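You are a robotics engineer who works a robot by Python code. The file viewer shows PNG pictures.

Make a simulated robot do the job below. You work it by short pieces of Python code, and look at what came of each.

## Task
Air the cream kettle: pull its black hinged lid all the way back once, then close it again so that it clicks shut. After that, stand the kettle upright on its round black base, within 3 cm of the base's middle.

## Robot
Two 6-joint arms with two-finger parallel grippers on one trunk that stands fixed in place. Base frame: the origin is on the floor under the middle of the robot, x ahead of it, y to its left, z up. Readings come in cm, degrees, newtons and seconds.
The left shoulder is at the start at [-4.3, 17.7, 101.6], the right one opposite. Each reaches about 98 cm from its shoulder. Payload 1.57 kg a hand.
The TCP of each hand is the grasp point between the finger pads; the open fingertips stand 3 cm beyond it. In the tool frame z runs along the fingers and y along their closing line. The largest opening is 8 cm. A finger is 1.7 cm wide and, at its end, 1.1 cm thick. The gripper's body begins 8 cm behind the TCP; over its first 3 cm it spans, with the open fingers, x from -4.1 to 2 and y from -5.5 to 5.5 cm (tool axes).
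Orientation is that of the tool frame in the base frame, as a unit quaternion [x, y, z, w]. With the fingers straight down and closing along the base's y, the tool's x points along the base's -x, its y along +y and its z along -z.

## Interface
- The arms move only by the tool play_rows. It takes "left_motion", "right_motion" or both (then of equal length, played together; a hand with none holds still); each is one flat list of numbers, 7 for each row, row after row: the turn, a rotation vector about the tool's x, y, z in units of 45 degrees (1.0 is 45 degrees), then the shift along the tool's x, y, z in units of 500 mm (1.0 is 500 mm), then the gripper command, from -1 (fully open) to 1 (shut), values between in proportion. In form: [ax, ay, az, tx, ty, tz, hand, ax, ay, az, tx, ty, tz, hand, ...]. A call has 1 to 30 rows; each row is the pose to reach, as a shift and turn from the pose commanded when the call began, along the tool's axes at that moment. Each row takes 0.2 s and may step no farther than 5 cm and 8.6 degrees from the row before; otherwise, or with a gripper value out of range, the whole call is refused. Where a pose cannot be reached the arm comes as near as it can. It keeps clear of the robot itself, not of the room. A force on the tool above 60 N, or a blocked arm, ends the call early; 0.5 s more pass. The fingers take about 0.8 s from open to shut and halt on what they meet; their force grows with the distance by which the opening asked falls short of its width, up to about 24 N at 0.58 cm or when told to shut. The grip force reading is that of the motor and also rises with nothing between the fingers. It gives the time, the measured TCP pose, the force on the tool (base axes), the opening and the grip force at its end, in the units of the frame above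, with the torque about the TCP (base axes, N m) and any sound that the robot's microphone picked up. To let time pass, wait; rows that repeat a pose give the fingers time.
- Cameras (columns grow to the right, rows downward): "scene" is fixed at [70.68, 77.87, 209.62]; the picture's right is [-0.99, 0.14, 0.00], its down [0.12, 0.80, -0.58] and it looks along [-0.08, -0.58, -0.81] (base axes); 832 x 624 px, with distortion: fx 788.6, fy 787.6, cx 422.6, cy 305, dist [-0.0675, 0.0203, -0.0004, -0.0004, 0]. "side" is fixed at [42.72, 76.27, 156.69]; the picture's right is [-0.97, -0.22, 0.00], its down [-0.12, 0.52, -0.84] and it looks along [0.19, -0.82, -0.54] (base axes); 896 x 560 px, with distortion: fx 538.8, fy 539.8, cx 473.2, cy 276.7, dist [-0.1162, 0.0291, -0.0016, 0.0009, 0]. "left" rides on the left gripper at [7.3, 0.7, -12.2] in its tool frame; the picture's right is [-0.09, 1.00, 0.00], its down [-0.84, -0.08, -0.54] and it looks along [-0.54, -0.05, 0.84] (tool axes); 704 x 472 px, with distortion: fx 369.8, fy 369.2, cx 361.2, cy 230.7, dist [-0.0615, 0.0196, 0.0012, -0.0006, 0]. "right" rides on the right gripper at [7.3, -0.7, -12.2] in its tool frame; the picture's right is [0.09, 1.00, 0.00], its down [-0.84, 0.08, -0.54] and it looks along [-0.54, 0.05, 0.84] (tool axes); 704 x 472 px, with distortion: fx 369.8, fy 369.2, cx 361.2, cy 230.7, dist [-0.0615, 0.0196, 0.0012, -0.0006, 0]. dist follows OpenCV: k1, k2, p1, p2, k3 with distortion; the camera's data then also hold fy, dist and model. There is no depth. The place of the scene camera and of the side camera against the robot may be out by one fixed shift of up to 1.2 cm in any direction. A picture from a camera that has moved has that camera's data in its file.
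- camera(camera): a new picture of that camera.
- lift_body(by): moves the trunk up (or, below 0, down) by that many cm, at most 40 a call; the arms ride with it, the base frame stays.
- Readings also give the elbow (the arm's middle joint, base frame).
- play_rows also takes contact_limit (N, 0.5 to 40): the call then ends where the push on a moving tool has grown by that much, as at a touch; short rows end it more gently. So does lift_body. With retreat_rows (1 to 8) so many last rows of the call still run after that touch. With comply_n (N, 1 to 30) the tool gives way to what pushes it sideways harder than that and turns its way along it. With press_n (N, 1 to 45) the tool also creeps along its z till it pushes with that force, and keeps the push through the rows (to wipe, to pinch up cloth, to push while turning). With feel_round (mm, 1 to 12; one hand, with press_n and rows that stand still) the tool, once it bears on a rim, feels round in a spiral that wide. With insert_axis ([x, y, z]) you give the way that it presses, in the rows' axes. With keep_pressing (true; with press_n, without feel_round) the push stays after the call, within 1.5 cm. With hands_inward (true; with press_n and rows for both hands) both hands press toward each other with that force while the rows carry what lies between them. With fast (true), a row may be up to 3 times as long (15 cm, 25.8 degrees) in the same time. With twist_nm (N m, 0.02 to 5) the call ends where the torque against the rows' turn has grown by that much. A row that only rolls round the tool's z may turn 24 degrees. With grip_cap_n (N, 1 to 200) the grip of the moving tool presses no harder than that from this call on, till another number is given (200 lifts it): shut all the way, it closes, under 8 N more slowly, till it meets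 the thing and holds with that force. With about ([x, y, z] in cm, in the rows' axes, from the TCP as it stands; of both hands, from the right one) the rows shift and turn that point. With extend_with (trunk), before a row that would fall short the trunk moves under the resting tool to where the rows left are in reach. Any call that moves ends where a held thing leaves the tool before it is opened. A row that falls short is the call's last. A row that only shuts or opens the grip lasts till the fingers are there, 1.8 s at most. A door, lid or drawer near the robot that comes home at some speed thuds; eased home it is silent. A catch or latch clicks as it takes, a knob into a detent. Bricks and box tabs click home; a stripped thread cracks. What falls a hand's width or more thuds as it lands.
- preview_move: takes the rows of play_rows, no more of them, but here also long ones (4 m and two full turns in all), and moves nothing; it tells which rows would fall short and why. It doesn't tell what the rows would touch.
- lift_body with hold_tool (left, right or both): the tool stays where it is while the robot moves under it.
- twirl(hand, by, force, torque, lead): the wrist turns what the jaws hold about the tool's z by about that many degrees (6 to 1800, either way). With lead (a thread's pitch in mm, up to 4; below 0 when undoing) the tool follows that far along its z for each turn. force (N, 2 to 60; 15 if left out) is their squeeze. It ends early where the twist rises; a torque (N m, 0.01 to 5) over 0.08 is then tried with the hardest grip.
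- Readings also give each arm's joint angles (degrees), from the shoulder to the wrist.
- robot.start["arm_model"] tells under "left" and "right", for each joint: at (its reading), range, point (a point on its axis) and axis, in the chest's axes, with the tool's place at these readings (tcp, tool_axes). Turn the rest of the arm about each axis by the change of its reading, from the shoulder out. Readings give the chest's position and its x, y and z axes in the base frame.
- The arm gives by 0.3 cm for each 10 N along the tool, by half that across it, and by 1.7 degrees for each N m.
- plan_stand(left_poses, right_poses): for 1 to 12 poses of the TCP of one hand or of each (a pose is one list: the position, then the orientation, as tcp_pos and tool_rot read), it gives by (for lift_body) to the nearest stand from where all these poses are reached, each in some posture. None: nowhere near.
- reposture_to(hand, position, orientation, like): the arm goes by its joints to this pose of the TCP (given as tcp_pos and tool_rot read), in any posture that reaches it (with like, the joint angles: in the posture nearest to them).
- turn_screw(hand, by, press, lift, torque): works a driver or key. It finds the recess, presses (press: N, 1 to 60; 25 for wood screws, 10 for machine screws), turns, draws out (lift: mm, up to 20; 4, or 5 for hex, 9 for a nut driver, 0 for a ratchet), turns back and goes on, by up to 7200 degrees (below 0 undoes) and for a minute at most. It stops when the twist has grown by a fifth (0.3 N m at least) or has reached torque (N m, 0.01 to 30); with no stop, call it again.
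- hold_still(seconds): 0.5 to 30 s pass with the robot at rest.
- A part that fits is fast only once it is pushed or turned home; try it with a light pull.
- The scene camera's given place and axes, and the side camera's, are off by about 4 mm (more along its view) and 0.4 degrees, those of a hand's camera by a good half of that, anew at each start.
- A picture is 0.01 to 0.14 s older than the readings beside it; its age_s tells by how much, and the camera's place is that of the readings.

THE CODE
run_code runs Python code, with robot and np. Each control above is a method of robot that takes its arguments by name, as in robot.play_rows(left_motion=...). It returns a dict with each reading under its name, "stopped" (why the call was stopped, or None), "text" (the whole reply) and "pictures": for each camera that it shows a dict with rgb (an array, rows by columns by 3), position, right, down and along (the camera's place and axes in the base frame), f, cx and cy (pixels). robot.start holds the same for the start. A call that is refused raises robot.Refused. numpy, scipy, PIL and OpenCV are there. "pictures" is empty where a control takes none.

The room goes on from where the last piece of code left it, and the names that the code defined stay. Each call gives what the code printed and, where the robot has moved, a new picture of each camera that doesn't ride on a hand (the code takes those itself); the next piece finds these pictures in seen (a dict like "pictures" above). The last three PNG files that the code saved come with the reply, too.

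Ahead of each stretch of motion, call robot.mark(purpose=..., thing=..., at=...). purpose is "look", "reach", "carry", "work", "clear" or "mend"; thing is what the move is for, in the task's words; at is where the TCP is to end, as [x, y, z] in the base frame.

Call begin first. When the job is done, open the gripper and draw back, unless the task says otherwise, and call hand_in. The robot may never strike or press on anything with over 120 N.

Request:
begin()

```text
The code runs in /workdir/runs/start0.
t: 0.0
left_tcp_pos: [47.66, 22.69, 127.83]
left_tool_rot: [0.0, 1.0, 0.0, 0.0]
left_ft_force: [0.1, 0.3, -0.7]
left_ft_torque: [0.01, -0.01, -0.02]
left_finger_gap: 8.0
left_grip_force: 0.1
left_joint angles: [6.2, 24.2, 0.0, 44.0, 0.7, 83.2, -6.2]
left_elbow: [13.26, 19.08, 130.98]
right_tcp_pos: [32.9, -11.91, 133.65]
right_tool_rot: [0.0, 1.0, 0.0, 0.0]
right_ft_force: [-0.1, 0.1, 0.4]
right_ft_torque: [0.04, -0.03, 0.02]
right_finger_gap: 8.03
right_grip_force: 0.1
right_joint angles: [-10.8, 0.3, 0.0, 41.2, -1.3, 83.3, 10.9]
right_elbow: [-0.13, -17.38, 135.49]
trunk travel left (down, up): [-29.6, 3.2]
chest position: [-7.27, -0.08, 101.92]
chest axes: [[0.9929, -0.0002, -0.1193], [0.0002, 1.0, 0.0], [0.1193, 0.0, 0.9929]]
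at 0 s; pictures: scene, side
```

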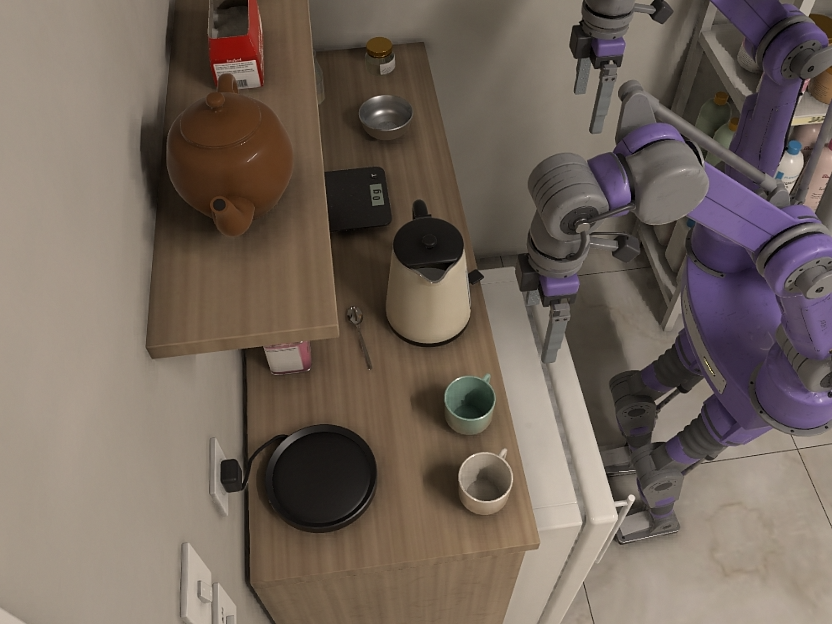

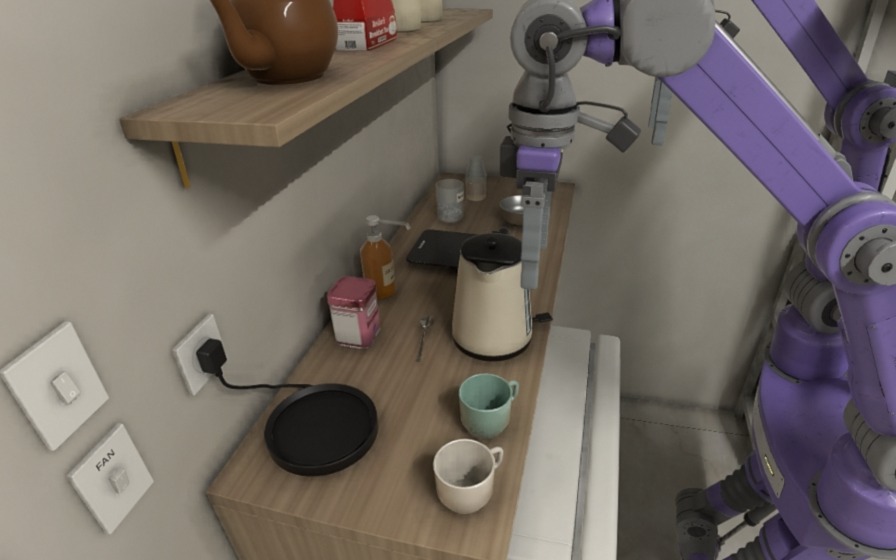

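```python
import numpy as np, cv2
from PIL import Image
print(robot.start.keys())
print(robot.start['arm_model'])
P={}
for c in ['scene','side','left','right']:
    r=robot.camera(camera=c)
    P[c]=r['pictures'][c]
    print(c,{k:v for k,v in P[c].items() if k!='rgb'})
Image.fromarray(P['left']['rgb']).save('l0.png')
Image.fromarray(P['right']['rgb']).save('r0.png')
def crop(p,box,s,name):
    im=Image.fromarray(p['rgb']).crop(box); im=im.resize((im.width*s,im.height*s),Image.BICUBIC); im.save(name); return im
crop(P['scene'],(350,180,510,360),6,'c1.png')
```

```text
dict_keys(['stopped', 'text', 't', 'left_tcp_pos', 'left_tool_rot', 'left_ft_force', 'left_ft_torque', 'left_finger_gap', 'left_grip_force', 'left_joint angles', 'left_elbow', 'right_tcp_pos', 'right_tool_rot', 'right_ft_force', 'right_ft_torque', 'right_finger_gap', 'right_grip_force', 'right_joint angles', 'right_elbow', 'trunk travel left (down, up)', 'chest position', 'chest axes', 'pictures', 'arm_model'])
{'left': {'at': [6.17, 24.17, 0.0, 44.04, 0.74, 83.18, -6.22], 'range': [[-129.0, 129.0], [-52.0, 84.0], [0.0, 0.0], [28.0, 167.0], [-164.0, 164.0], [-115.0, 115.0], [-172.0, 172.0]], 'point': [[3.0, 17.66, -16.19], [3.0, 17.66, 0.0], [7.19, 18.11, 9.39], [16.97, 19.17, 31.31], [38.87, 21.53, 54.08], [48.81, 22.61, 54.08], [49.59, 22.6, 47.63]], 'axis': [[0.0, 0.0, 1.0], [0.0, 0.0, 0.0], [0.0, 0.0, 0.0], [0.0, 0.0, 0.0], [-0.9942, -0.1074, 0.0], [-0.1074, 0.9941, -0.013], [-0.1194, 0.0001, 0.9929]], 'slides': [False, False, False, False, False, False, False], 'tcp': [51.44, 22.6, 32.24], 'tool_axes': [[-0.9929, 0.0002, -0.1194], [0.0002, 1.0, -0.0001], [0.1194, -0.0001, -0.9929]]}, 'right': {'at': [-10.77, 0.33, 0.0, 41.25, -1.29, 83.25, 10.86], 'range': [[-129.0, 129.0], [-52.0, 84.0], [0.0, 0.0],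 [28.0, 167.0], [-164.0, 164.0], [-115.0, 115.0], [-172.0, 172.0]], 'point': [[3.0, -17.66, -16.19], [3.0, -17.66, 0.0], [3.06, -17.64, 10.3], [3.19, -17.62, 34.32], [23.71, -13.72, 58.14], [33.54, -11.85, 58.14], [34.31, -11.85, 51.68]], 'axis': [[0.0, 0.0, -1.0], [0.0, 0.0, 0.0], [0.0, 0.0, 0.0], [0.0, 0.0, 0.0], [0.9824, 0.1869, 0.0], [-0.1868, 0.9821, -0.0224], [0.1196, 0.0, -0.9928]], 'slides': [False, False, False, False, False, False, False], 'tcp': [36.17, -11.85, 36.3], 'tool_axes': [[-0.9928, 0.0002, -0.1196], [0.0002, 1.0, 0.0001], [0.1196, 0.0, -0.9928]]}}
scene {'position': array([ 70.68,  77.87, 209.62]), 'right': array([-0.9897,  0.1432,  0.    ]), 'down': array([ 0.1164,  0.8049, -0.5819]), 'along': array([-0.0833, -0.5759, -0.8133]), 'f': 788.6, 'cx': 422.6, 'cy': 305.0, 'fy': 787.6, 'dist': array([-0.0675,  0.0203, -0.0004, -0.0004,  0.    ]), 'model': 'radial', 'age_s': 0.046}
side {'position': array([ 42.72,  76.27, 156.69]), 'right': array([-0.9744, -0.2247,  0.    ]), 'down': array([-0.1203,  0.5218, -0.8446]), 'along': array([ 0.1898, -0.823 , -0.5355]), 'f': 538.8, 'cx': 473.2, 'cy': 276.7, 'fy': 539.8, 'dist': array([-0.1162,  0.0291, -0.0016,  0.0009,  0.    ]), 'model': 'radial', 'age_s': 0.019}
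left {'position': array([ 40.46,  23.29, 140.17]), 'right': array([9.150e-02, 9.958e-01, 1.000e-04]), 'down': array([ 0.8367, -0.0769,  0.5422]), 'along': array([ 0.54  , -0.0495, -0.8402]), 'f': 369.8, 'cx': 361.2, 'cy': 230.7, 'fy': 369.2, 'dist': array([-0.0615,  0.0196,  0.0012, -0.0006,  0.    ]), 'model': 'radial', 'age_s': 0.033}
right {'position': array([ 25.6 , -12.39, 145.85]), 'right': array([-0.0922,  0.9958,  0.002 ]), 'down': array([0.8362, 0.0763, 0.5432]), 'along': array([ 0.5407,  0.0517, -0.8396]), 'f': 369.8, 'cx': 361.2, 'cy': 230.7, 'fy': 369.2, 'dist': array([-0.0615,  0.0196,  0.0012, -0.0006,  0.    ]), 'model': 'radial', 'age_s': 0.047}
at 0 s; pictures: l0.png, r0.png, c1.png
```

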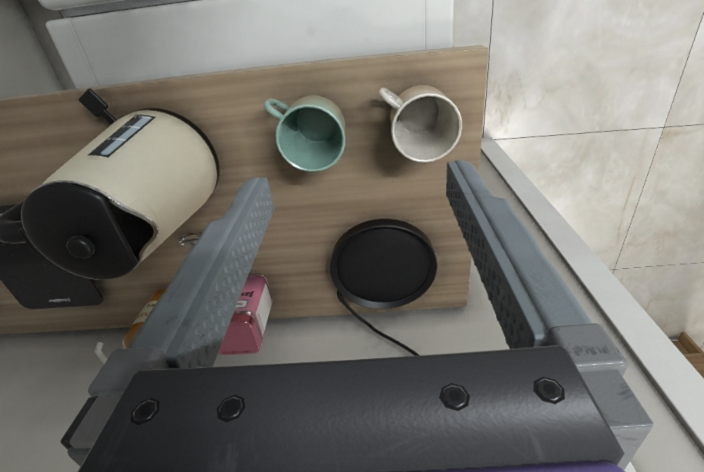

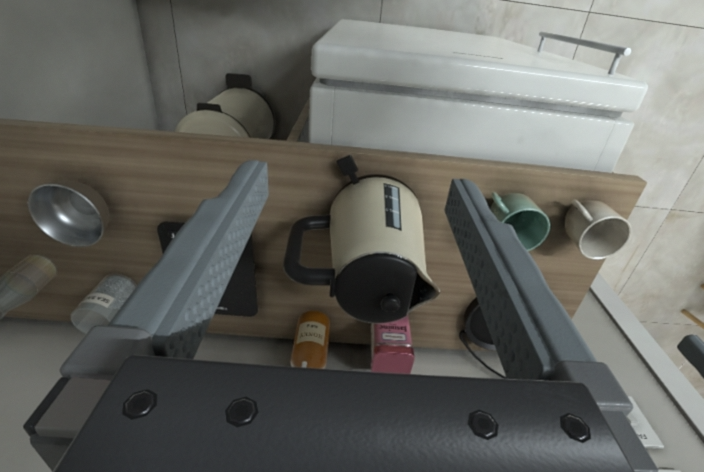

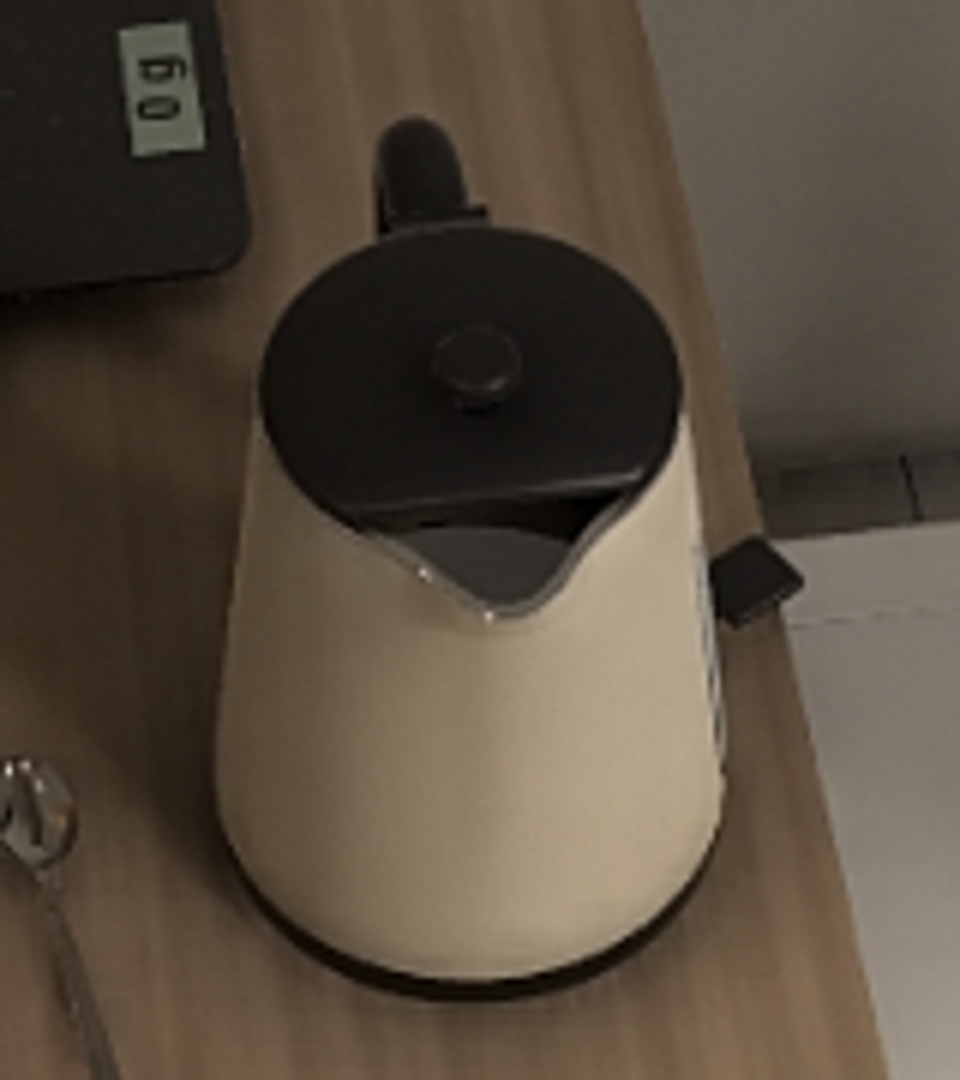

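```python
def crop(p,box,s,name,g=1.0):
    a=p['rgb'].astype(float)/255
    a=(255*a**g).astype(np.uint8)
    im=Image.fromarray(a).crop(box); im=im.resize((im.width*s,im.height*s),Image.BICUBIC); im.save(name); return im
crop(P['side'],(430,215,570,375),6,'c1.png',0.6)
crop(P['left'],(0,80,240,300),4,'c2.png',0.6)
crop(P['right'],(270,145,450,335),5,'c3.png',0.6)
```

```text
at 0 s; pictures: c1.png, c2.png, c3.png
```

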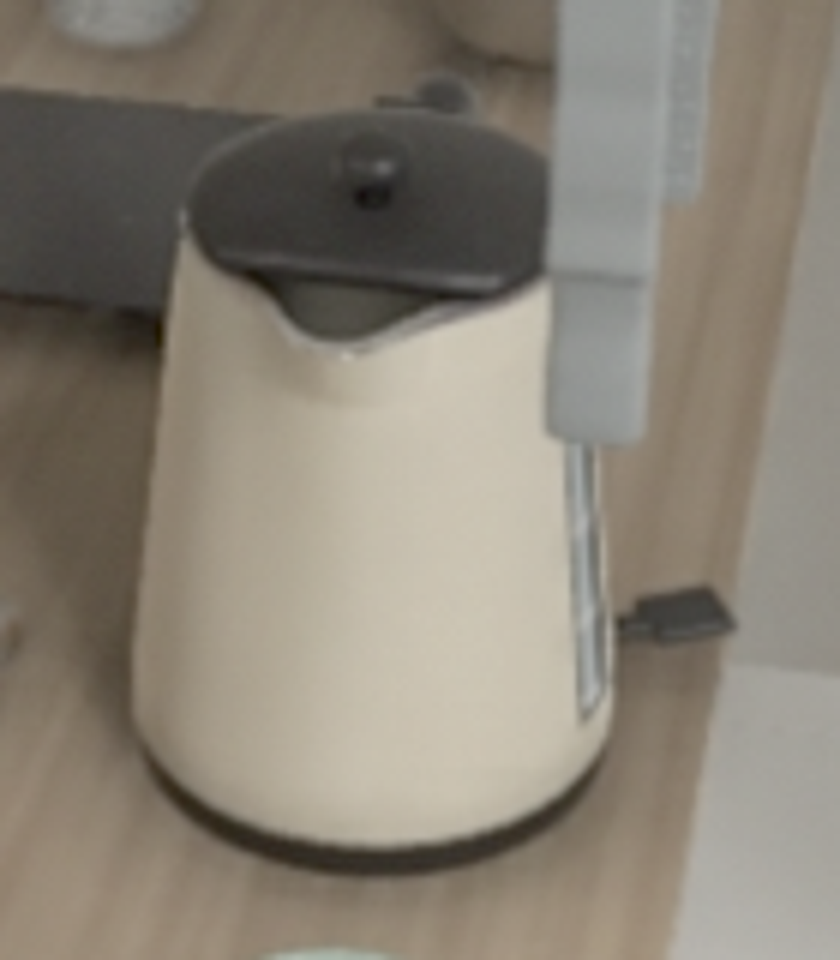

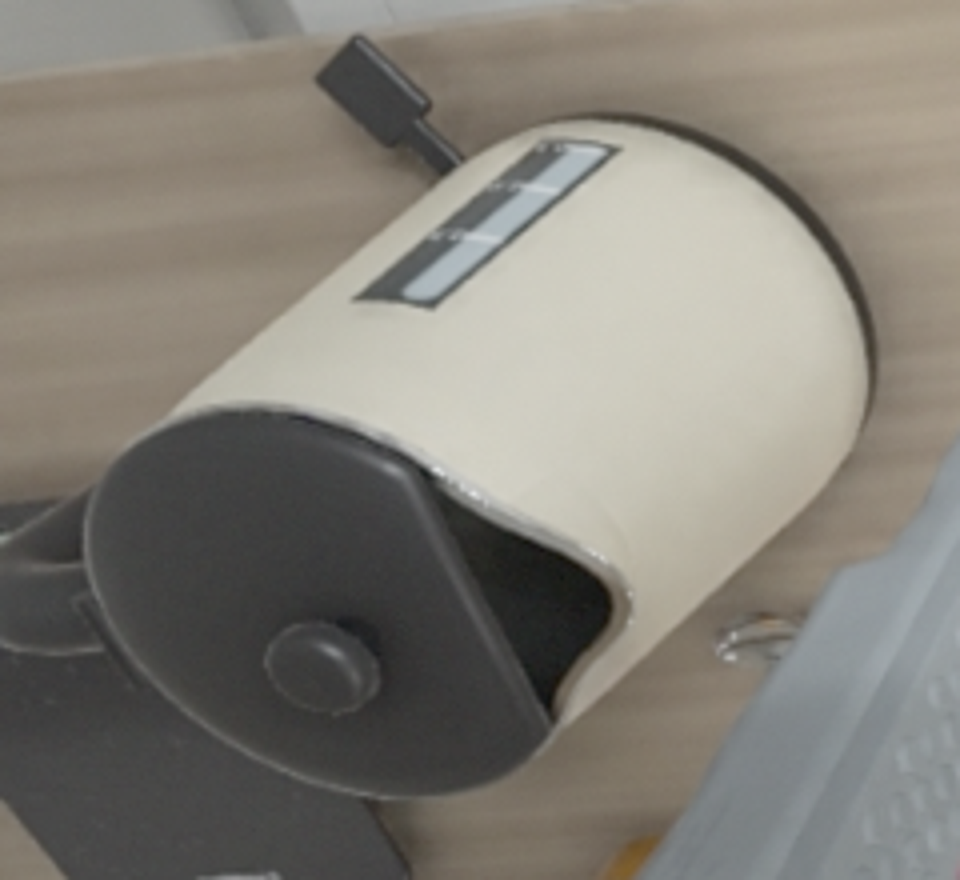

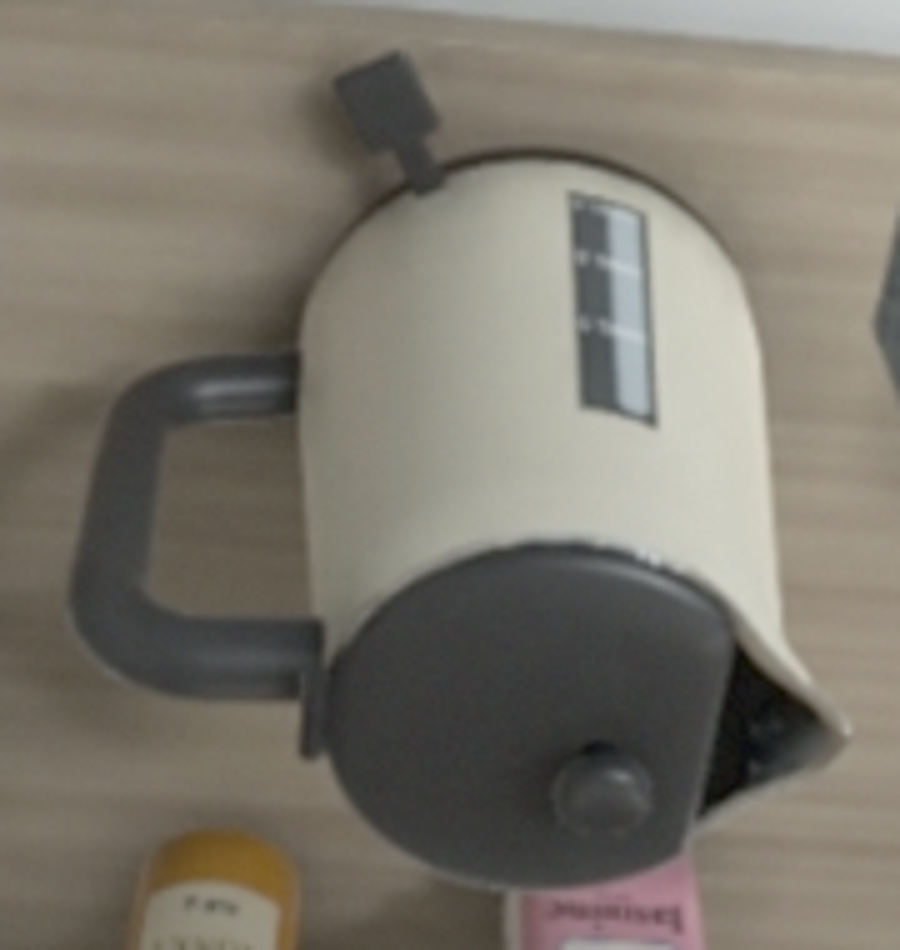

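```python
from scipy.spatial.transform import Rotation as Rot
from scipy.optimize import least_squares
def KD(p): return np.array([[p['f'],0,p['cx']],[0,p['fy'],p['cy']],[0,0,1.]]),np.array(p['dist'],float)
def RC(p):
    M=np.array([p['right'],p['down'],p['along']],float)
    u,s,vt=np.linalg.svd(M); return u@vt
def ray(p,uv):
    K,D=KD(p)
    xy=cv2.undistortPointsIter(np.array([[uv]],float),K,D,None,None,(3,50,1e-9))[0,0]
    d=RC(p).T@np.array([xy[0],xy[1],1.]); return np.array(p['position'],float),d/np.linalg.norm(d)
def proj(p,X):
    K,D=KD(p); X=np.atleast_2d(np.array(X,float))
    Y=(X-p['position'])@RC(p).T
    return cv2.projectPoints(Y,np.zeros(3),np.zeros(3),K,D)[0][:,0]
def tri(obs):
    A=np.zeros((3,3));b=np.zeros(3);rs=[]
    for p,uv in obs:
        o,d=ray(p,uv); M=np.eye(3)-np.outer(d,d); A+=M;b+=M@o; rs.append((o,M))
    X=np.linalg.solve(A,b)
    return X.round(2),[(M@(o-X)).round(2) for o,M in rs]
def onz(p,uv,z):
    o,d=ray(p,uv); return o+d*(z-o[2])/d[2]
def cc(x0,y0,s): return lambda u,v:(x0+u/s-.5,y0+v/s-.5)
sc=cc(350,180,6);sd=cc(430,215,6);lf=cc(0,80,4);rt=cc(270,145,5)
S,D_,L,R=P['scene'],P['side'],P['left'],P['right']
print('knob',tri([(S,sc(477,358)),(D_,sd(372,155)),(L,lf(316,668)),(R,rt(603,800))]))
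print('knob LR',tri([(L,lf(316,668)),(R,rt(603,800))]))
print('spout',tri([(S,sc(503,617)),(D_,sd(335,355)),(L,lf(632,605)),(R,rt(850,735))]))
print('lever',tri([(S,sc(757,578)),(D_,sd(685,607)),(L,lf(368,93)),(R,rt(386,105))]))
print('hinge +x end',tri([(S,sc(385,222)),(D_,sd(378,100)),(R,rt(312,757))]))
print('hinge -x end',tri([(S,sc(487,212)),(L,lf(78,600)),(R,rt(317,665))]))
print('counter corner front left',tri([(S,(539,544)),(L,(489,46)),(R,(646,178))]))
print('base c',tri([(S,(321,475)),(D_,(321.5,424)),(L,(384,265))]))
print('shelf corner',tri([(S,(338,323)),(D_,(277,126))]))
print('shelf corner wall',tri([(S,(146,346)),(D_,(121,119))]))
crop(S,(250,410,400,550),6,'c1.png',0.5)
crop(D_,(250,370,400,490),6,'c2.png',0.5)
crop(L,(315,205,455,325),6,'c3.png',0.5)
```

```text
knob (array([ 58.02,  -5.34, 111.63]), [array([-0.35,  0.57, -0.43]), array([ 0.22,  0.05, -0.02]), array([-0.11, -0.33,  0.27]), array([ 0.24, -0.29,  0.18])])
knob LR (array([ 57.96,  -5.66, 111.99]), [array([-0.07,  0.02, -0.06]), array([ 0.07, -0.02,  0.06])])
spout (array([ 58.1 ,   1.41, 108.86]), [array([-0.14,  0.6 , -0.43]), array([-0.19, -0.03, -0.01]), array([ 0.29, -0.4 ,  0.46]), array([ 0.05, -0.17, -0.02])])
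lever (array([ 48.23, -12.07,  91.85]), [array([-0.6 ,  0.87, -0.54]), array([ 0.28, -0.06,  0.1 ]), array([ 0.12, -0.45,  0.35]), array([ 0.2 , -0.37,  0.09])])
hinge +x end (array([ 59.46, -12.67, 109.24]), [array([-0.26,  0.5 , -0.42]), array([ 0.05, -0.1 ,  0.21]), array([ 0.21, -0.4 ,  0.2 ])])
hinge -x end (array([ 56.48, -12.79, 109.29]), [array([-0.23,  0.61, -0.51]), array([ 0.16, -0.3 ,  0.45]), array([ 0.07, -0.31,  0.07])])
counter corner front left (array([47.01, 39.74, 88.09]), [array([-0.25,  0.32, -0.05]), array([ 0.16, -0.47, -0.12]), array([0.09, 0.15, 0.17])])
base c (array([79.8 , 23.95, 90.41]), [array([-0.22,  0.53, -0.25]), array([ 0.27, -0.17,  0.29]), array([-0.04, -0.36, -0.04])])
shelf corner (array([ 72.8 ,  30.78, 141.64]), [array([-0.02, -0.02,  0.01]), array([ 0.02,  0.02, -0.01])])
shelf corner wall (array([ 92.65,  30.62, 141.51]), [array([ 0.06,  0.07, -0.03]), array([-0.06, -0.07,  0.03])])
at 0 s; pictures: c1.png, c2.png, c3.png
```

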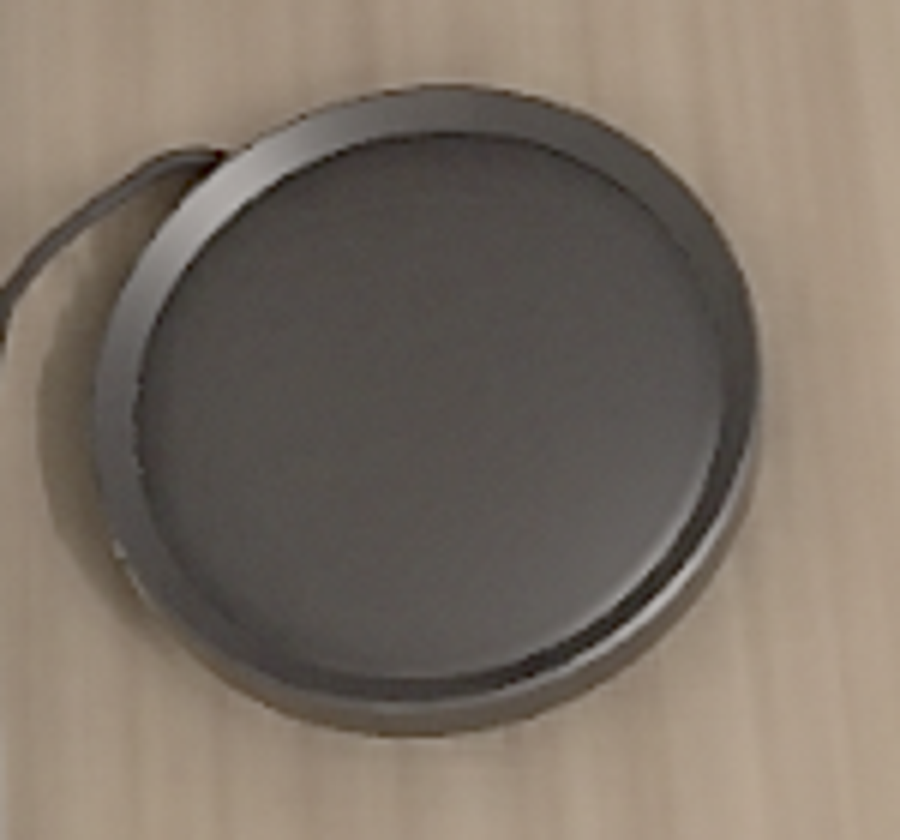

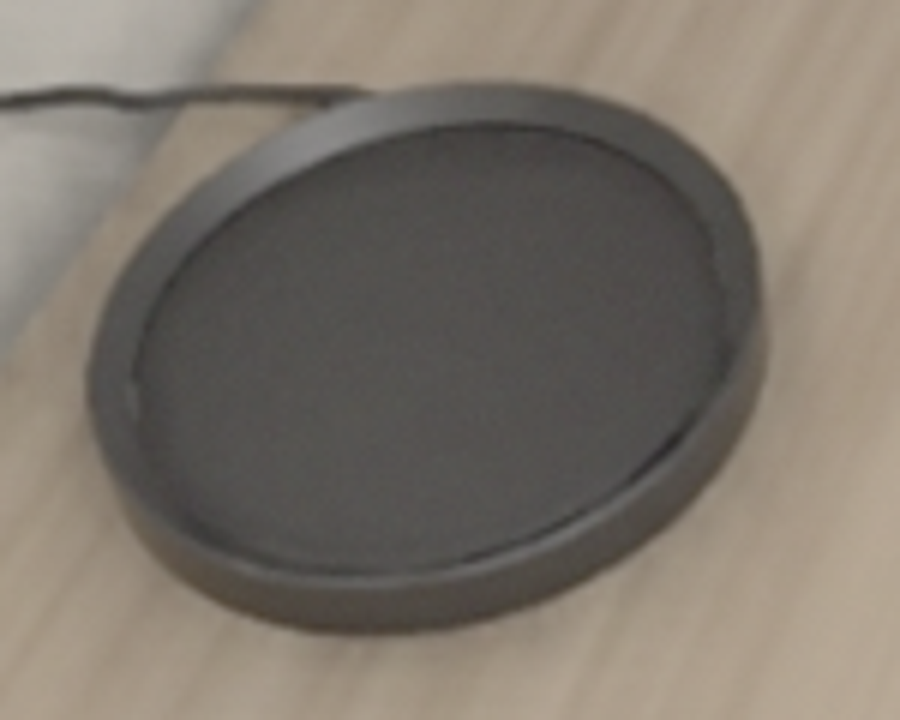

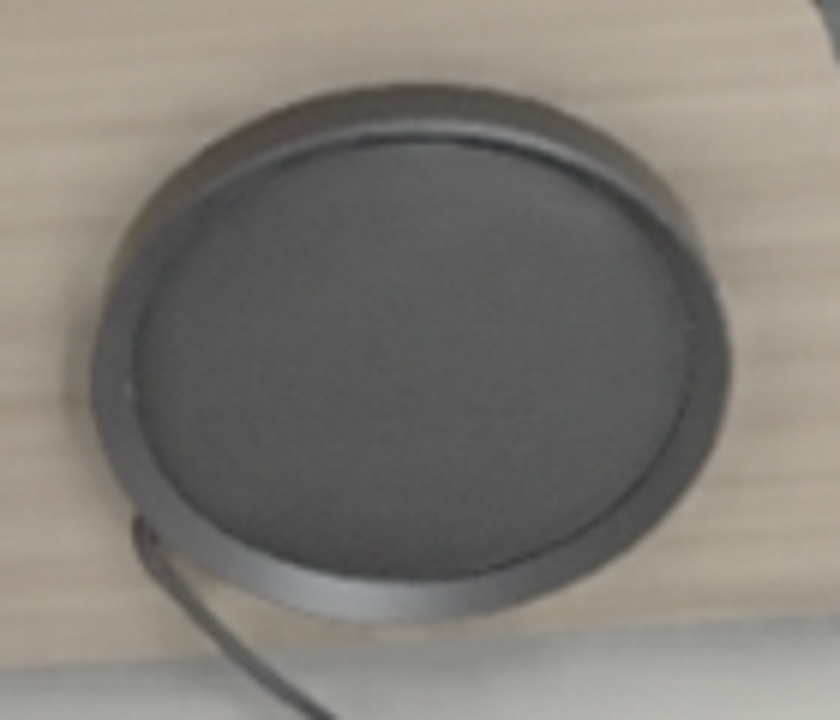

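```python
def tool(pos,q): return np.array(pos,float),Rot.from_quat(q).as_matrix()
st=robot.start
def draw(p,pts,box,s,name,g=0.7,lines=[]):
    im=np.array(crop(p,box,s,name,g))
    for X in pts:
        u,v=proj(p,X)[0]; cv2.circle(im,(int((u+.5-box[0])*s),int((v+.5-box[1])*s)),3,(255,0,0),-1)
    for Ln in lines:
        uv=proj(p,Ln); uv=((uv+.5-np.array(box[:2]))*s).astype(np.int32); cv2.polylines(im,[uv],False,(0,255,0),1,cv2.LINE_AA)
    Image.fromarray(im).save(name)
pts=[]
for h in ['left','right']:
    p0,R0=tool(st[h+'_tcp_pos'],st[h+'_tool_rot'])
    for y in (-5.1,-4,4,5.1):
        for x in (-.85,.85): pts.append(p0+R0@np.array([x,y,3]))
draw(S,pts,(510,270,590,380),8,'c1.png')
draw(S,pts,(555,40,635,150),8,'c2.png')
draw(D_,pts,(495,70,695,300),4,'c3.png')
```

```text
at 0 s; pictures: c1.png, c2.png, c3.png
```

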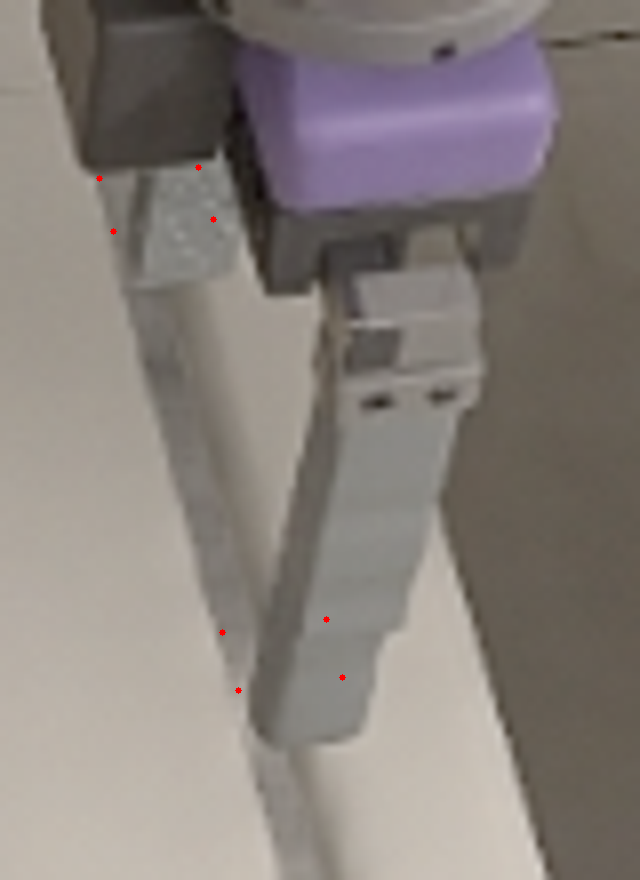

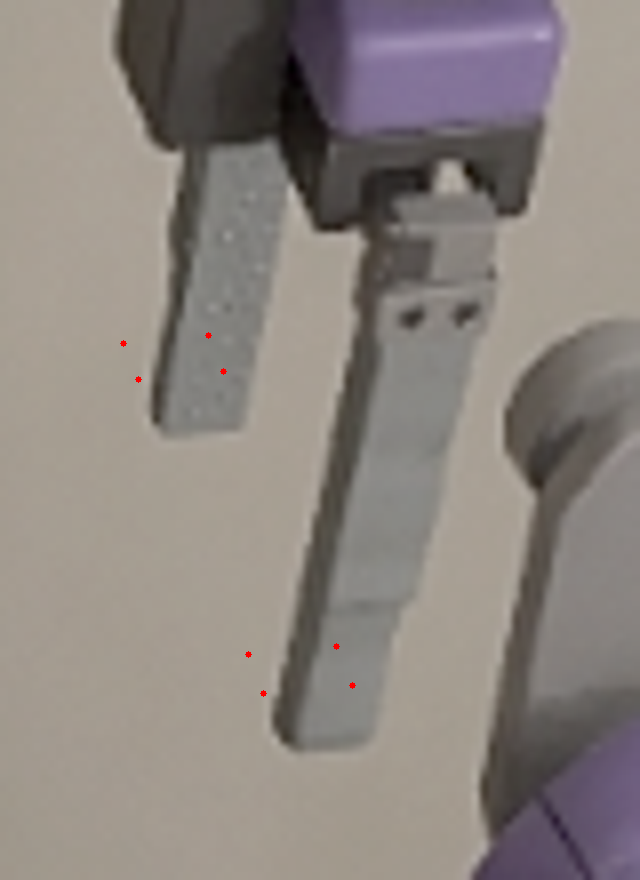

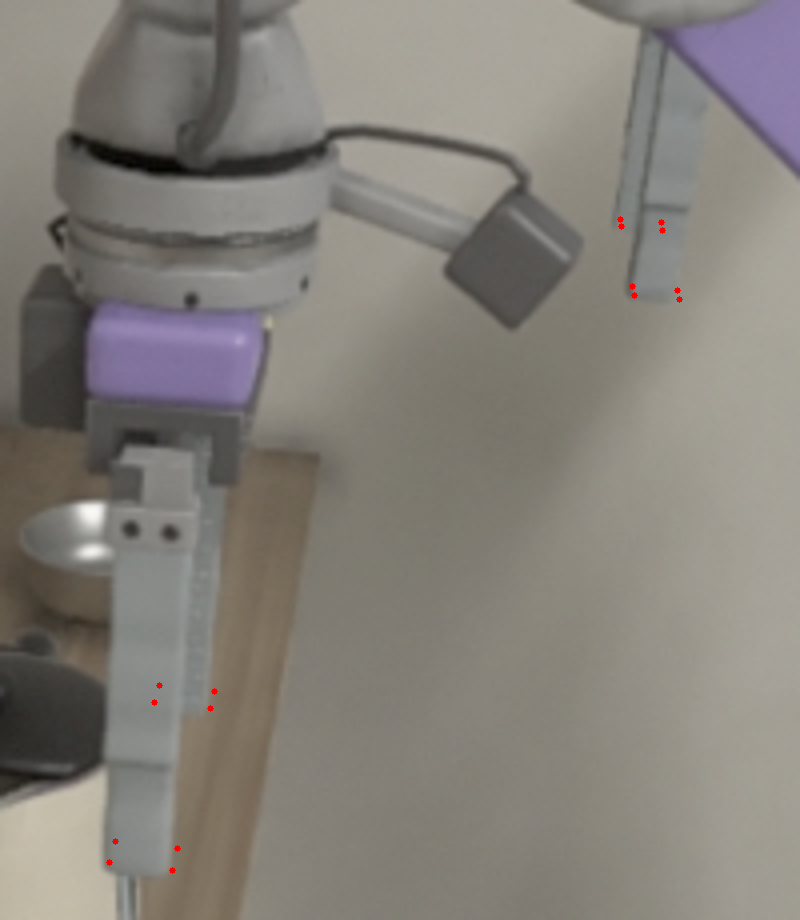

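```python
def adj(p,x):
    q=dict(p); M=RC(p)@Rot.from_rotvec(np.radians(x[3:6])).as_matrix().T
    q['right'],q['down'],q['along']=M; q['position']=np.array(p['position'])+x[:3]; return q
lp=np.array(st['left_tcp_pos']);rp=np.array(st['right_tcp_pos'])
a=cc(510,270,8);b=cc(555,40,8);c=cc(495,70,4)
known=[('scene',lp+[0,5.1,-3],a(316,745)),('scene',lp+[0,-4,-3],a(185,281)),('scene',rp+[0,5.1,-3],b(332,750)),('scene',rp+[0,-4,-3],b(205,434)),
('side',lp+[0,5.1,-3],c(137,875)),('side',rp+[0,5.1,-3],c(656,301))]
free={'knob':[('scene',sc(477,358)),('side',sd(372,153)),('left',lf(314,669)),('right',rt(603,802))],
'spout':[('scene',sc(503,617)),('side',sd(335,355)),('left',lf(632,605)),('right',rt(850,735))],
'lever':[('scene',sc(757,578)),('side',sd(685,607)),('left',lf(368,93)),('right',rt(386,105))],
'h+':[('scene',sc(385,222)),('side',sd(378,100)),('right',rt(312,757))],
'h-':[('scene',sc(487,212)),('left',lf(78,600)),('right',rt(317,665))],
'corner':[('scene',(539,544)),('left',(489,46)),('right',(646,178))],
'shelf':[('scene',(338,323)),('side',(277,126))],'shelfw':[('scene',(146,346)),('side',(121,119))],
'cornerfar':[('scene',(425,42)),('side',c(320,455))]}
s1=cc(250,410,6);s2=cc(250,370,6);s3=cc(315,205,6)
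circ={'base_in':([79.8,24,90,7.5],[('scene',s1(*p)) for p in [(450,131),(133,430),(250,198),(600,172),(700,278),(724,400),(410,679),(620,598),(290,656),(165,305)]]+[('side',s2(*p)) for p in [(500,124),(133,385),(300,182),(190,270),(650,167),(728,300)]]+[('left',s3(*p)) for p in [(133,375),(400,581),(692,360),(230,535),(600,517),(160,465),(420,143)]]),
'base_out':([79.8,24,91,8.5],[('scene',s1(*p)) for p in [(450,84),(93,420),(760,375),(640,138),(230,152),(140,255),(410,703),(650,612)]]+[('side',s2(*p)) for p in [(490,80),(86,385),(762,280),(250,152),(680,140),(370,582),(600,520)]]+[('left',s3(*p)) for p in [(91,390),(731,370),(400,620),(190,555),(620,552),(420,127)]]),
'kbot':([58,-6,88,7.5],[('scene',sc(*p)) for p in [(470,1003),(320,962),(620,962),(250,892),(695,885)]]+[('side',sd(*p)) for p in [(370,875),(220,835),(520,840),(160,785),(585,785)]]+[('left',lf(*p)) for p in [(620,113),(760,165),(845,255),(877,360)]]+[('right',rt(*p)) for p in [(540,148),(650,178),(350,225),(720,238)]]),
'lid':([58,-6,109,6],[('scene',sc(*p)) for p in [(470,225),(259,385),(682,385),(330,270),(620,278),(290,475)]]+[('side',sd(*p)) for p in [(390,110),(187,205),(260,128),(520,138)]]+[('left',lf(*p)) for p in [(85,540),(400,798),(150,680),(270,765),(500,778),(250,410),(130,445)]]+[('right',rt(*p)) for p in [(328,715),(520,890),(400,850),(650,865),(560,545),(400,597)]]),
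'mugG':([55,15,96,4],[('scene',p) for p in [(444,398),(495,398),(470,375),(469,421)]]+[('side',p) for p in [(459,392),(511,391),(486,373.5),(484,410)]]+[('left',p) for p in [(275,138),(346,138),(311,171),(311,105)]]),
'mugW':([55,28,96,4],[('scene',p) for p in [(458,477),(513,477),(486,451.5),(485,503)]]+[('side',p) for p in [(433,464),(495,462),(465,439),(463,487)]]+[('left',p) for p in [(390,128),(462,127),(425,162),(426,93)]])}
cams=['scene','side','left','right']
fk=list(free);ck=list(circ)
x0=np.r_[np.zeros(27),np.concatenate([tri([(P[c],uv) for c,uv in free[k]])[0] for k in fk]),np.concatenate([circ[k][0] for k in ck])]
def unpack(x):
    C={}
    for i,c in enumerate(cams):
        y=x[6*i:6*i+6].copy()
        if i<2: y[:3]+=x[24:27]
        C[c]=adj(P[c],y)
    F={k:x[27+3*i:30+3*i] for i,k in enumerate(fk)}
    o=27+3*len(fk)
    return C,F,{k:x[o+4*i:o+4*i+4] for i,k in enumerate(ck)}
def cres(p,uv,c):
    X=onz(p,uv,c[2]); a=np.arctan2(X[1]-c[1],X[0]-c[0])
    q=proj(p,[[c[0]+c[3]*np.cos(t),c[1]+c[3]*np.sin(t),c[2]] for t in (a,a+.01)])
    t=q[1]-q[0];t/=np.linalg.norm(t); e=np.array(uv)-q[0]; return t[0]*e[1]-t[1]*e[0]
def res(x):
    C,F,CI=unpack(x); r=[]
    for i in range(4): r+=list(x[6*i:6*i+6]/(np.array([.3]*3+[.3]*3) if i<2 else np.array([.17]*3+[.17]*3)))
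    r+=list(x[24:27]/.6)
    for c,X,uv in known: r+=list((proj(C[c],X)[0]-uv)/1.)
    for k in fk:
        for c,uv in free[k]: r+=list((proj(C[c],F[k])[0]-uv)/.8)
    for k in ck:
        for c,uv in circ[k][1]: r.append(cres(C[c],uv,CI[k])/.8)
    return np.array(r)
sol=least_squares(res,x0,loss='soft_l1')
C,F,CI=unpack(sol.x)
np.set_printoptions(precision=2,suppress=True)
print(sol.x[:27],sol.cost,np.abs(sol.fun).max())
print(F);print(CI)
XS=sol.x[0:6].copy();XS[:3]+=sol.x[24:27];XD=sol.x[6:12].copy();XD[:3]+=sol.x[24:27]
def onx(p,uv,x):
    o,d=ray(p,uv); return o+d*(x-o[0])/d[0]
kx=CI['kbot'][0]
for n,uv in dict(top_in=(310,660),top_mid=(200,658),bend=(130,635),v_top=(110,580),v_bot=(135,440),low_mid=(200,387),low_in=(298,383),outer=(72,580),inner=(148,580)).items():
    print(n,onx(C['right'],rt(*uv),kx))
```

```text
[ 0.02  0.01  0.03 -0.4  -0.05  0.21 -0.02 -0.05  0.   -0.   -0.02 -0.08
 -0.08  0.15 -0.    0.05 -0.03  0.03  0.04 -0.02 -0.07  0.04  0.04 -0.13
 -0.01 -0.19  0.12] 33.94266087738127 3.2121840587616646
{'knob': array([ 58.07,  -5.73, 111.78]), 'spout': array([ 58.24,   1.09, 109.01]), 'lever': array([ 48.32, -12.42,  92.03]), 'h+': array([ 59.52, -13.15, 109.52]), 'h-': array([ 56.67, -13.18, 109.43]), 'corner': array([47.  , 39.15, 88.99]), 'shelf': array([ 73.1 ,  29.82, 141.58]), 'shelfw': array([ 93.08,  29.75, 141.5 ]), 'cornerfar': array([ 46.9 , -88.93,  89.92])}
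{'base_in': array([79.88, 23.6 , 90.75,  7.93]), 'base_out': array([79.88, 23.55, 91.49,  8.94]), 'kbot': array([58.03, -6.88, 89.93,  7.78]), 'lid': array([ 58.05,  -6.93, 109.43,   5.89]), 'mugG': array([54.54, 16.13, 97.05,  4.15]), 'mugW': array([54.54, 30.01, 96.86,  4.21])}
top_in [ 58.03 -13.39 107.36]
top_mid [ 58.03 -16.32 107.59]
bend [ 58.03 -18.3  106.83]
v_top [ 58.03 -19.2  104.5 ]
v_bot [ 58.03 -19.53  97.34]
low_mid [ 58.03 -17.89  93.92]
low_in [ 58.03 -14.71  93.21]
outer [ 58.03 -20.25 104.62]
inner [ 58.03 -18.15 104.37]
at 0 s; pictures: none, as the robot has not moved
```

```python
from scipy.spatial.transform import Slerp
def Rx(a): return Rot.from_euler('x',a,degrees=True).as_matrix()
def Rz(a): return Rot.from_euler('z',a,degrees=True).as_matrix()
R_dn=np.array([[0,1,0],[1,0,0],[0,0,-1.]]).T
cmd={'right':tool(st['right_tcp_pos'],st['right_tool_rot']),'left':tool(st['left_tcp_pos'],st['left_tool_rot'])}
def g_of(w): return 1-2*w/8
def rows(h,poses,frm=None):
    p0,R0=frm or cmd[h]; out=[]
    for p,Rm,g in poses:
        out+=list(np.degrees(Rot.from_matrix(R0.T@Rm).as_rotvec())/45)+list(R0.T@(np.array(p)-p0)/50)+[g]
    return [float(v) for v in out]
H=np.array([58.07,-13.16,109.35]);KN=np.array([58.07,-5.73,111.3])
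for lean in (0,-15):
    Rg=Rx(lean)@R_dn; pg=KN-Rg[:,2]*2.1
    ps=[(pg-Rg[:,2]*6,Rg,0),(pg,Rg,0)]+[(H+Rx(a)@(pg-H),Rx(a)@Rg,0) for a in range(15,125,15)]
    print(lean,robot.preview_move(right_motion=rows('right',ps))['text'])
crop(S,(245,320,395,400),6,'c1.png',0.7)
crop(D_,(315,200,465,370),6,'c2.png',0.7)
crop(R,(280,295,440,385),6,'c3.png',0.7)
```

```text
0 right hand would fall short: row 1 (row 1: the arm is stretched; short by 3.6 cm and 11.0 degrees; another posture of the arm reaches the last pose; with extend_with the robot looks for a place from which the rows are in reach)
-15 right hand would fall short: row 1, 2, 9, 10 (row 1: the arm is stretched; short by 4.5 cm and 13.0 degrees; another posture of the arm reaches the last pose; with extend_with the robot looks for a place from which the rows are in reach)
at 0 s; pictures: scene, side, c1.png, c2.png, c3.png
```

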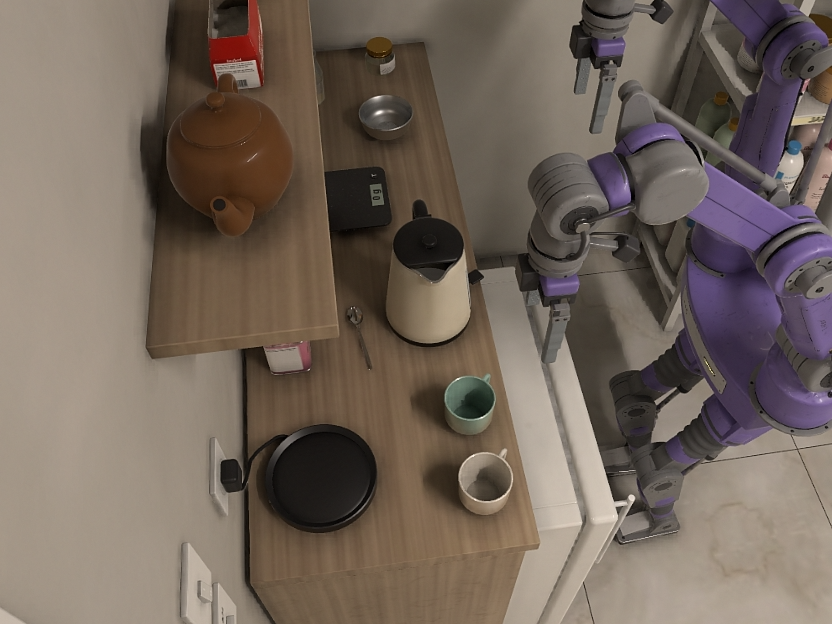

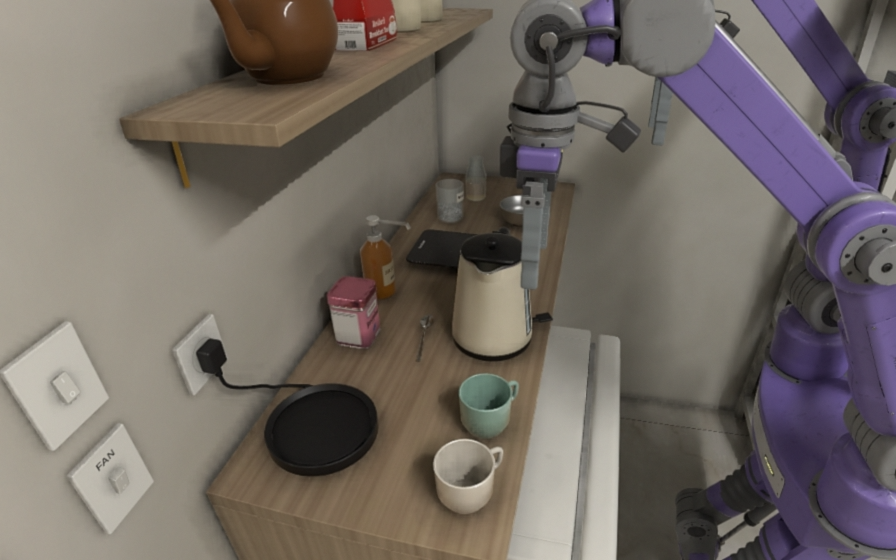

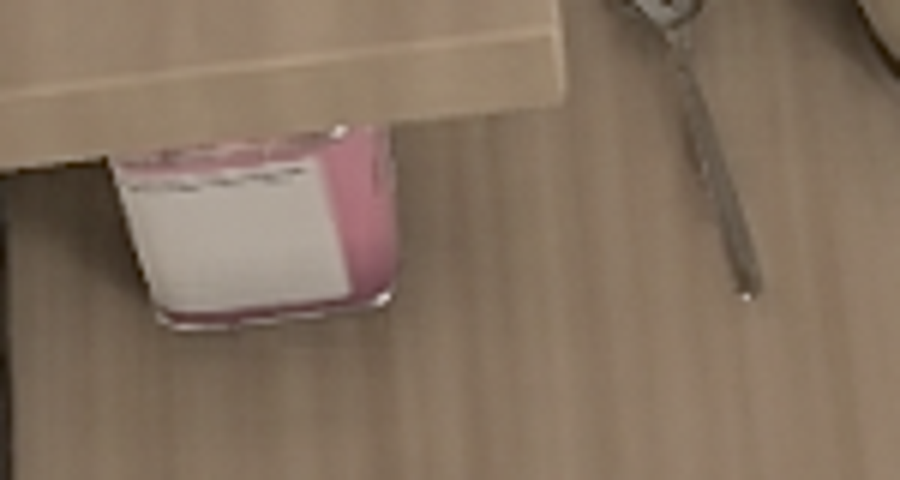

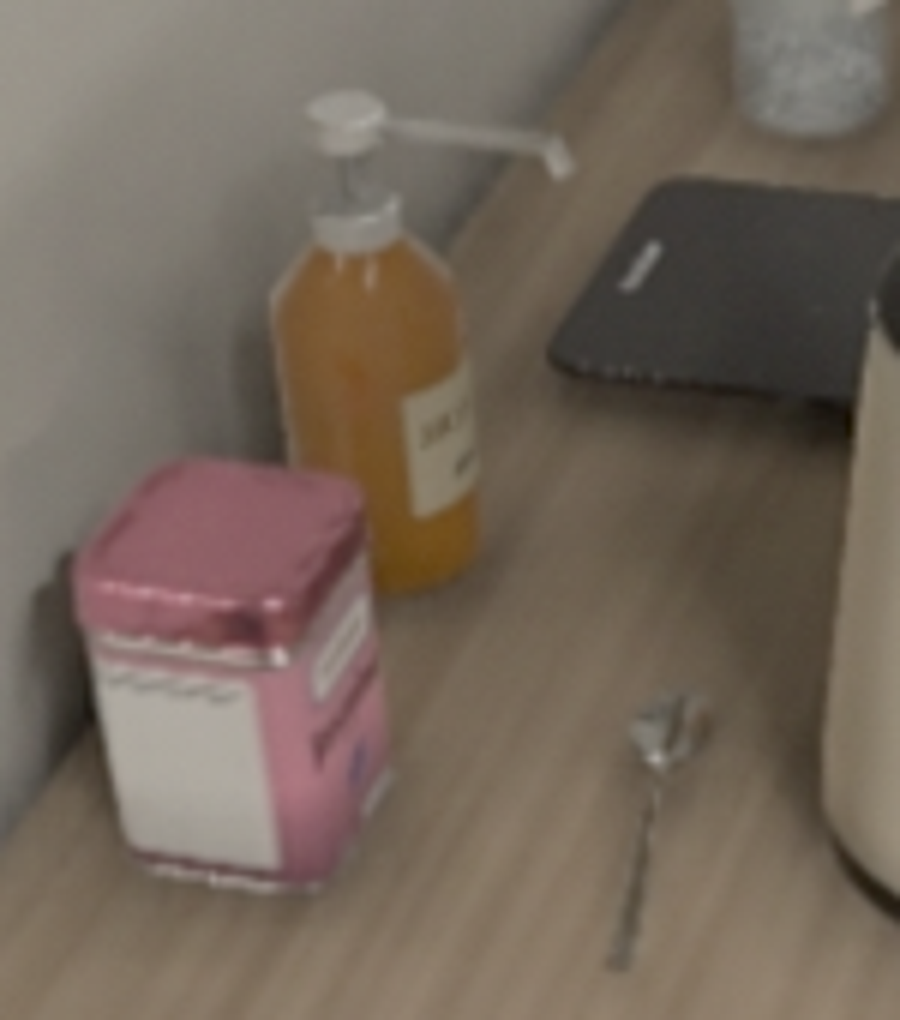

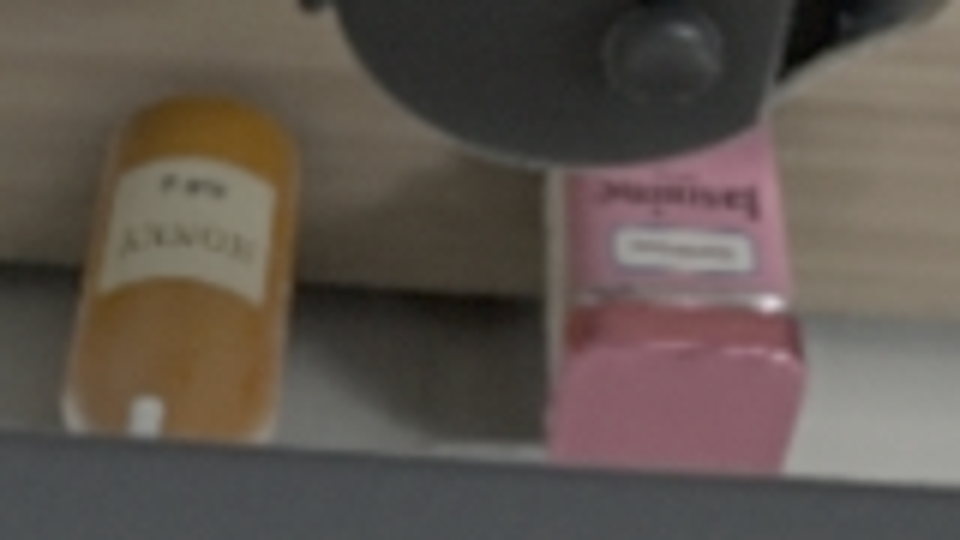

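```python
last=dict(st)
def arm(p,Rm,h='right'):
    cp=np.array(last['chest position']);A=np.array(last['chest axes'])
    w=A@(np.array(p)-22*Rm[:,2]-cp)-np.array([3,-17.66 if h=='right' else 17.66,0])
    az=np.arctan2(w[1],w[0]); rad=np.array([np.cos(az),np.sin(az),0])
    return round(np.hypot(np.hypot(w[0],w[1])-10,w[2]),1),round(np.degrees(az),1),round(np.degrees(np.arccos(rad@(A@Rm[:,2]))),1)
def ease(n,k=1.0):
    t=np.arange(1,n+1)/n; return (1-k)*t+k*(3*t**2-2*t**3)
def seg(a,b,n,g0,g1=None,k=1.0):
    g1=g0 if g1 is None else g1
    sl=Slerp([0,1],Rot.from_matrix([a[1],b[1]]))
    return [(a[0]+(b[0]-a[0])*s,sl(min(s,1)).as_matrix(),g0+(g1-g0)*s) for s in ease(n,k)]
Rpre=Rx(20)@R_dn; tip_pre=np.array([58.07,-8.3,114.0]); ppre=tip_pre-3*Rpre[:,2]
Rg=Rx(8)@R_dn; pg=np.array([58.07,-5.65,110.4])-3*Rg[:,2]
print(arm(ppre,Rpre),arm(pg,Rg))
path=seg(cmd['right'],(ppre,Rpre),16,-1,g_of(5),k=.8)
print(robot.preview_move(right_motion=rows('right',path+seg((ppre,Rpre),(pg,Rg),4,0)+[(H+Rx(a)@(pg-H),Rx(a)@Rg,0) for a in (5,10,20,30,45,60,80,100,115)]))['text'])
print([arm(H+Rx(a)@(pg-H),Rx(a)@Rg) for a in (5,10,20,30,45,60,80,100,115)])
print('tin',onz(C['scene'],cc(245,320,6)(398,303),89.8),onz(C['side'],cc(315,200,6)(325,890),89.8),onz(C['side'],cc(315,200,6)(397,785),89.8))
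print('spoon',onz(C['scene'],(369.5,369),90),onz(C['scene'],(353,306),90))
print('scale',tri([(C['scene'],(391,224)),(C['right'],(253,228))]),onz(C['scene'],(385,167),91.5))
```

```text
(np.float64(64.3), np.float64(0.9), np.float64(83.3)) (np.float64(63.4), np.float64(8.5), np.float64(82.1))
every row is in reach
[(np.float64(63.3), np.float64(6.3), np.float64(81.9)), (np.float64(63.2), np.float64(4.0), np.float64(82.2)), (np.float64(62.8), np.float64(-0.4), np.float64(84.2)), (np.float64(62.3), np.float64(-4.7), np.float64(87.6)), (np.float64(61.3), np.float64(-10.5), np.float64(94.3)), (np.float64(60.0), np.float64(-14.9), np.float64(101.3)), (np.float64(58.3), np.float64(-18.5), np.float64(108.3)), (np.float64(56.7), np.float64(-19.4), np.float64(110.6)), (np.float64(55.7), np.float64(-18.3), np.float64(109.0))]
tin [80.42  2.79 89.8 ] [80.32  2.51 89.8 ] [80.02 -3.19 89.8 ]
spoon [70.06  4.16 90.  ] [ 71.74 -10.03  90.  ]
scale (array([ 62.24, -28.33,  90.95]), [array([ 0.13, -0.16,  0.13]), array([-0.13,  0.16, -0.13])]) [ 61.78 -44.45  91.5 ]
at 0 s; pictures: scene, side
```

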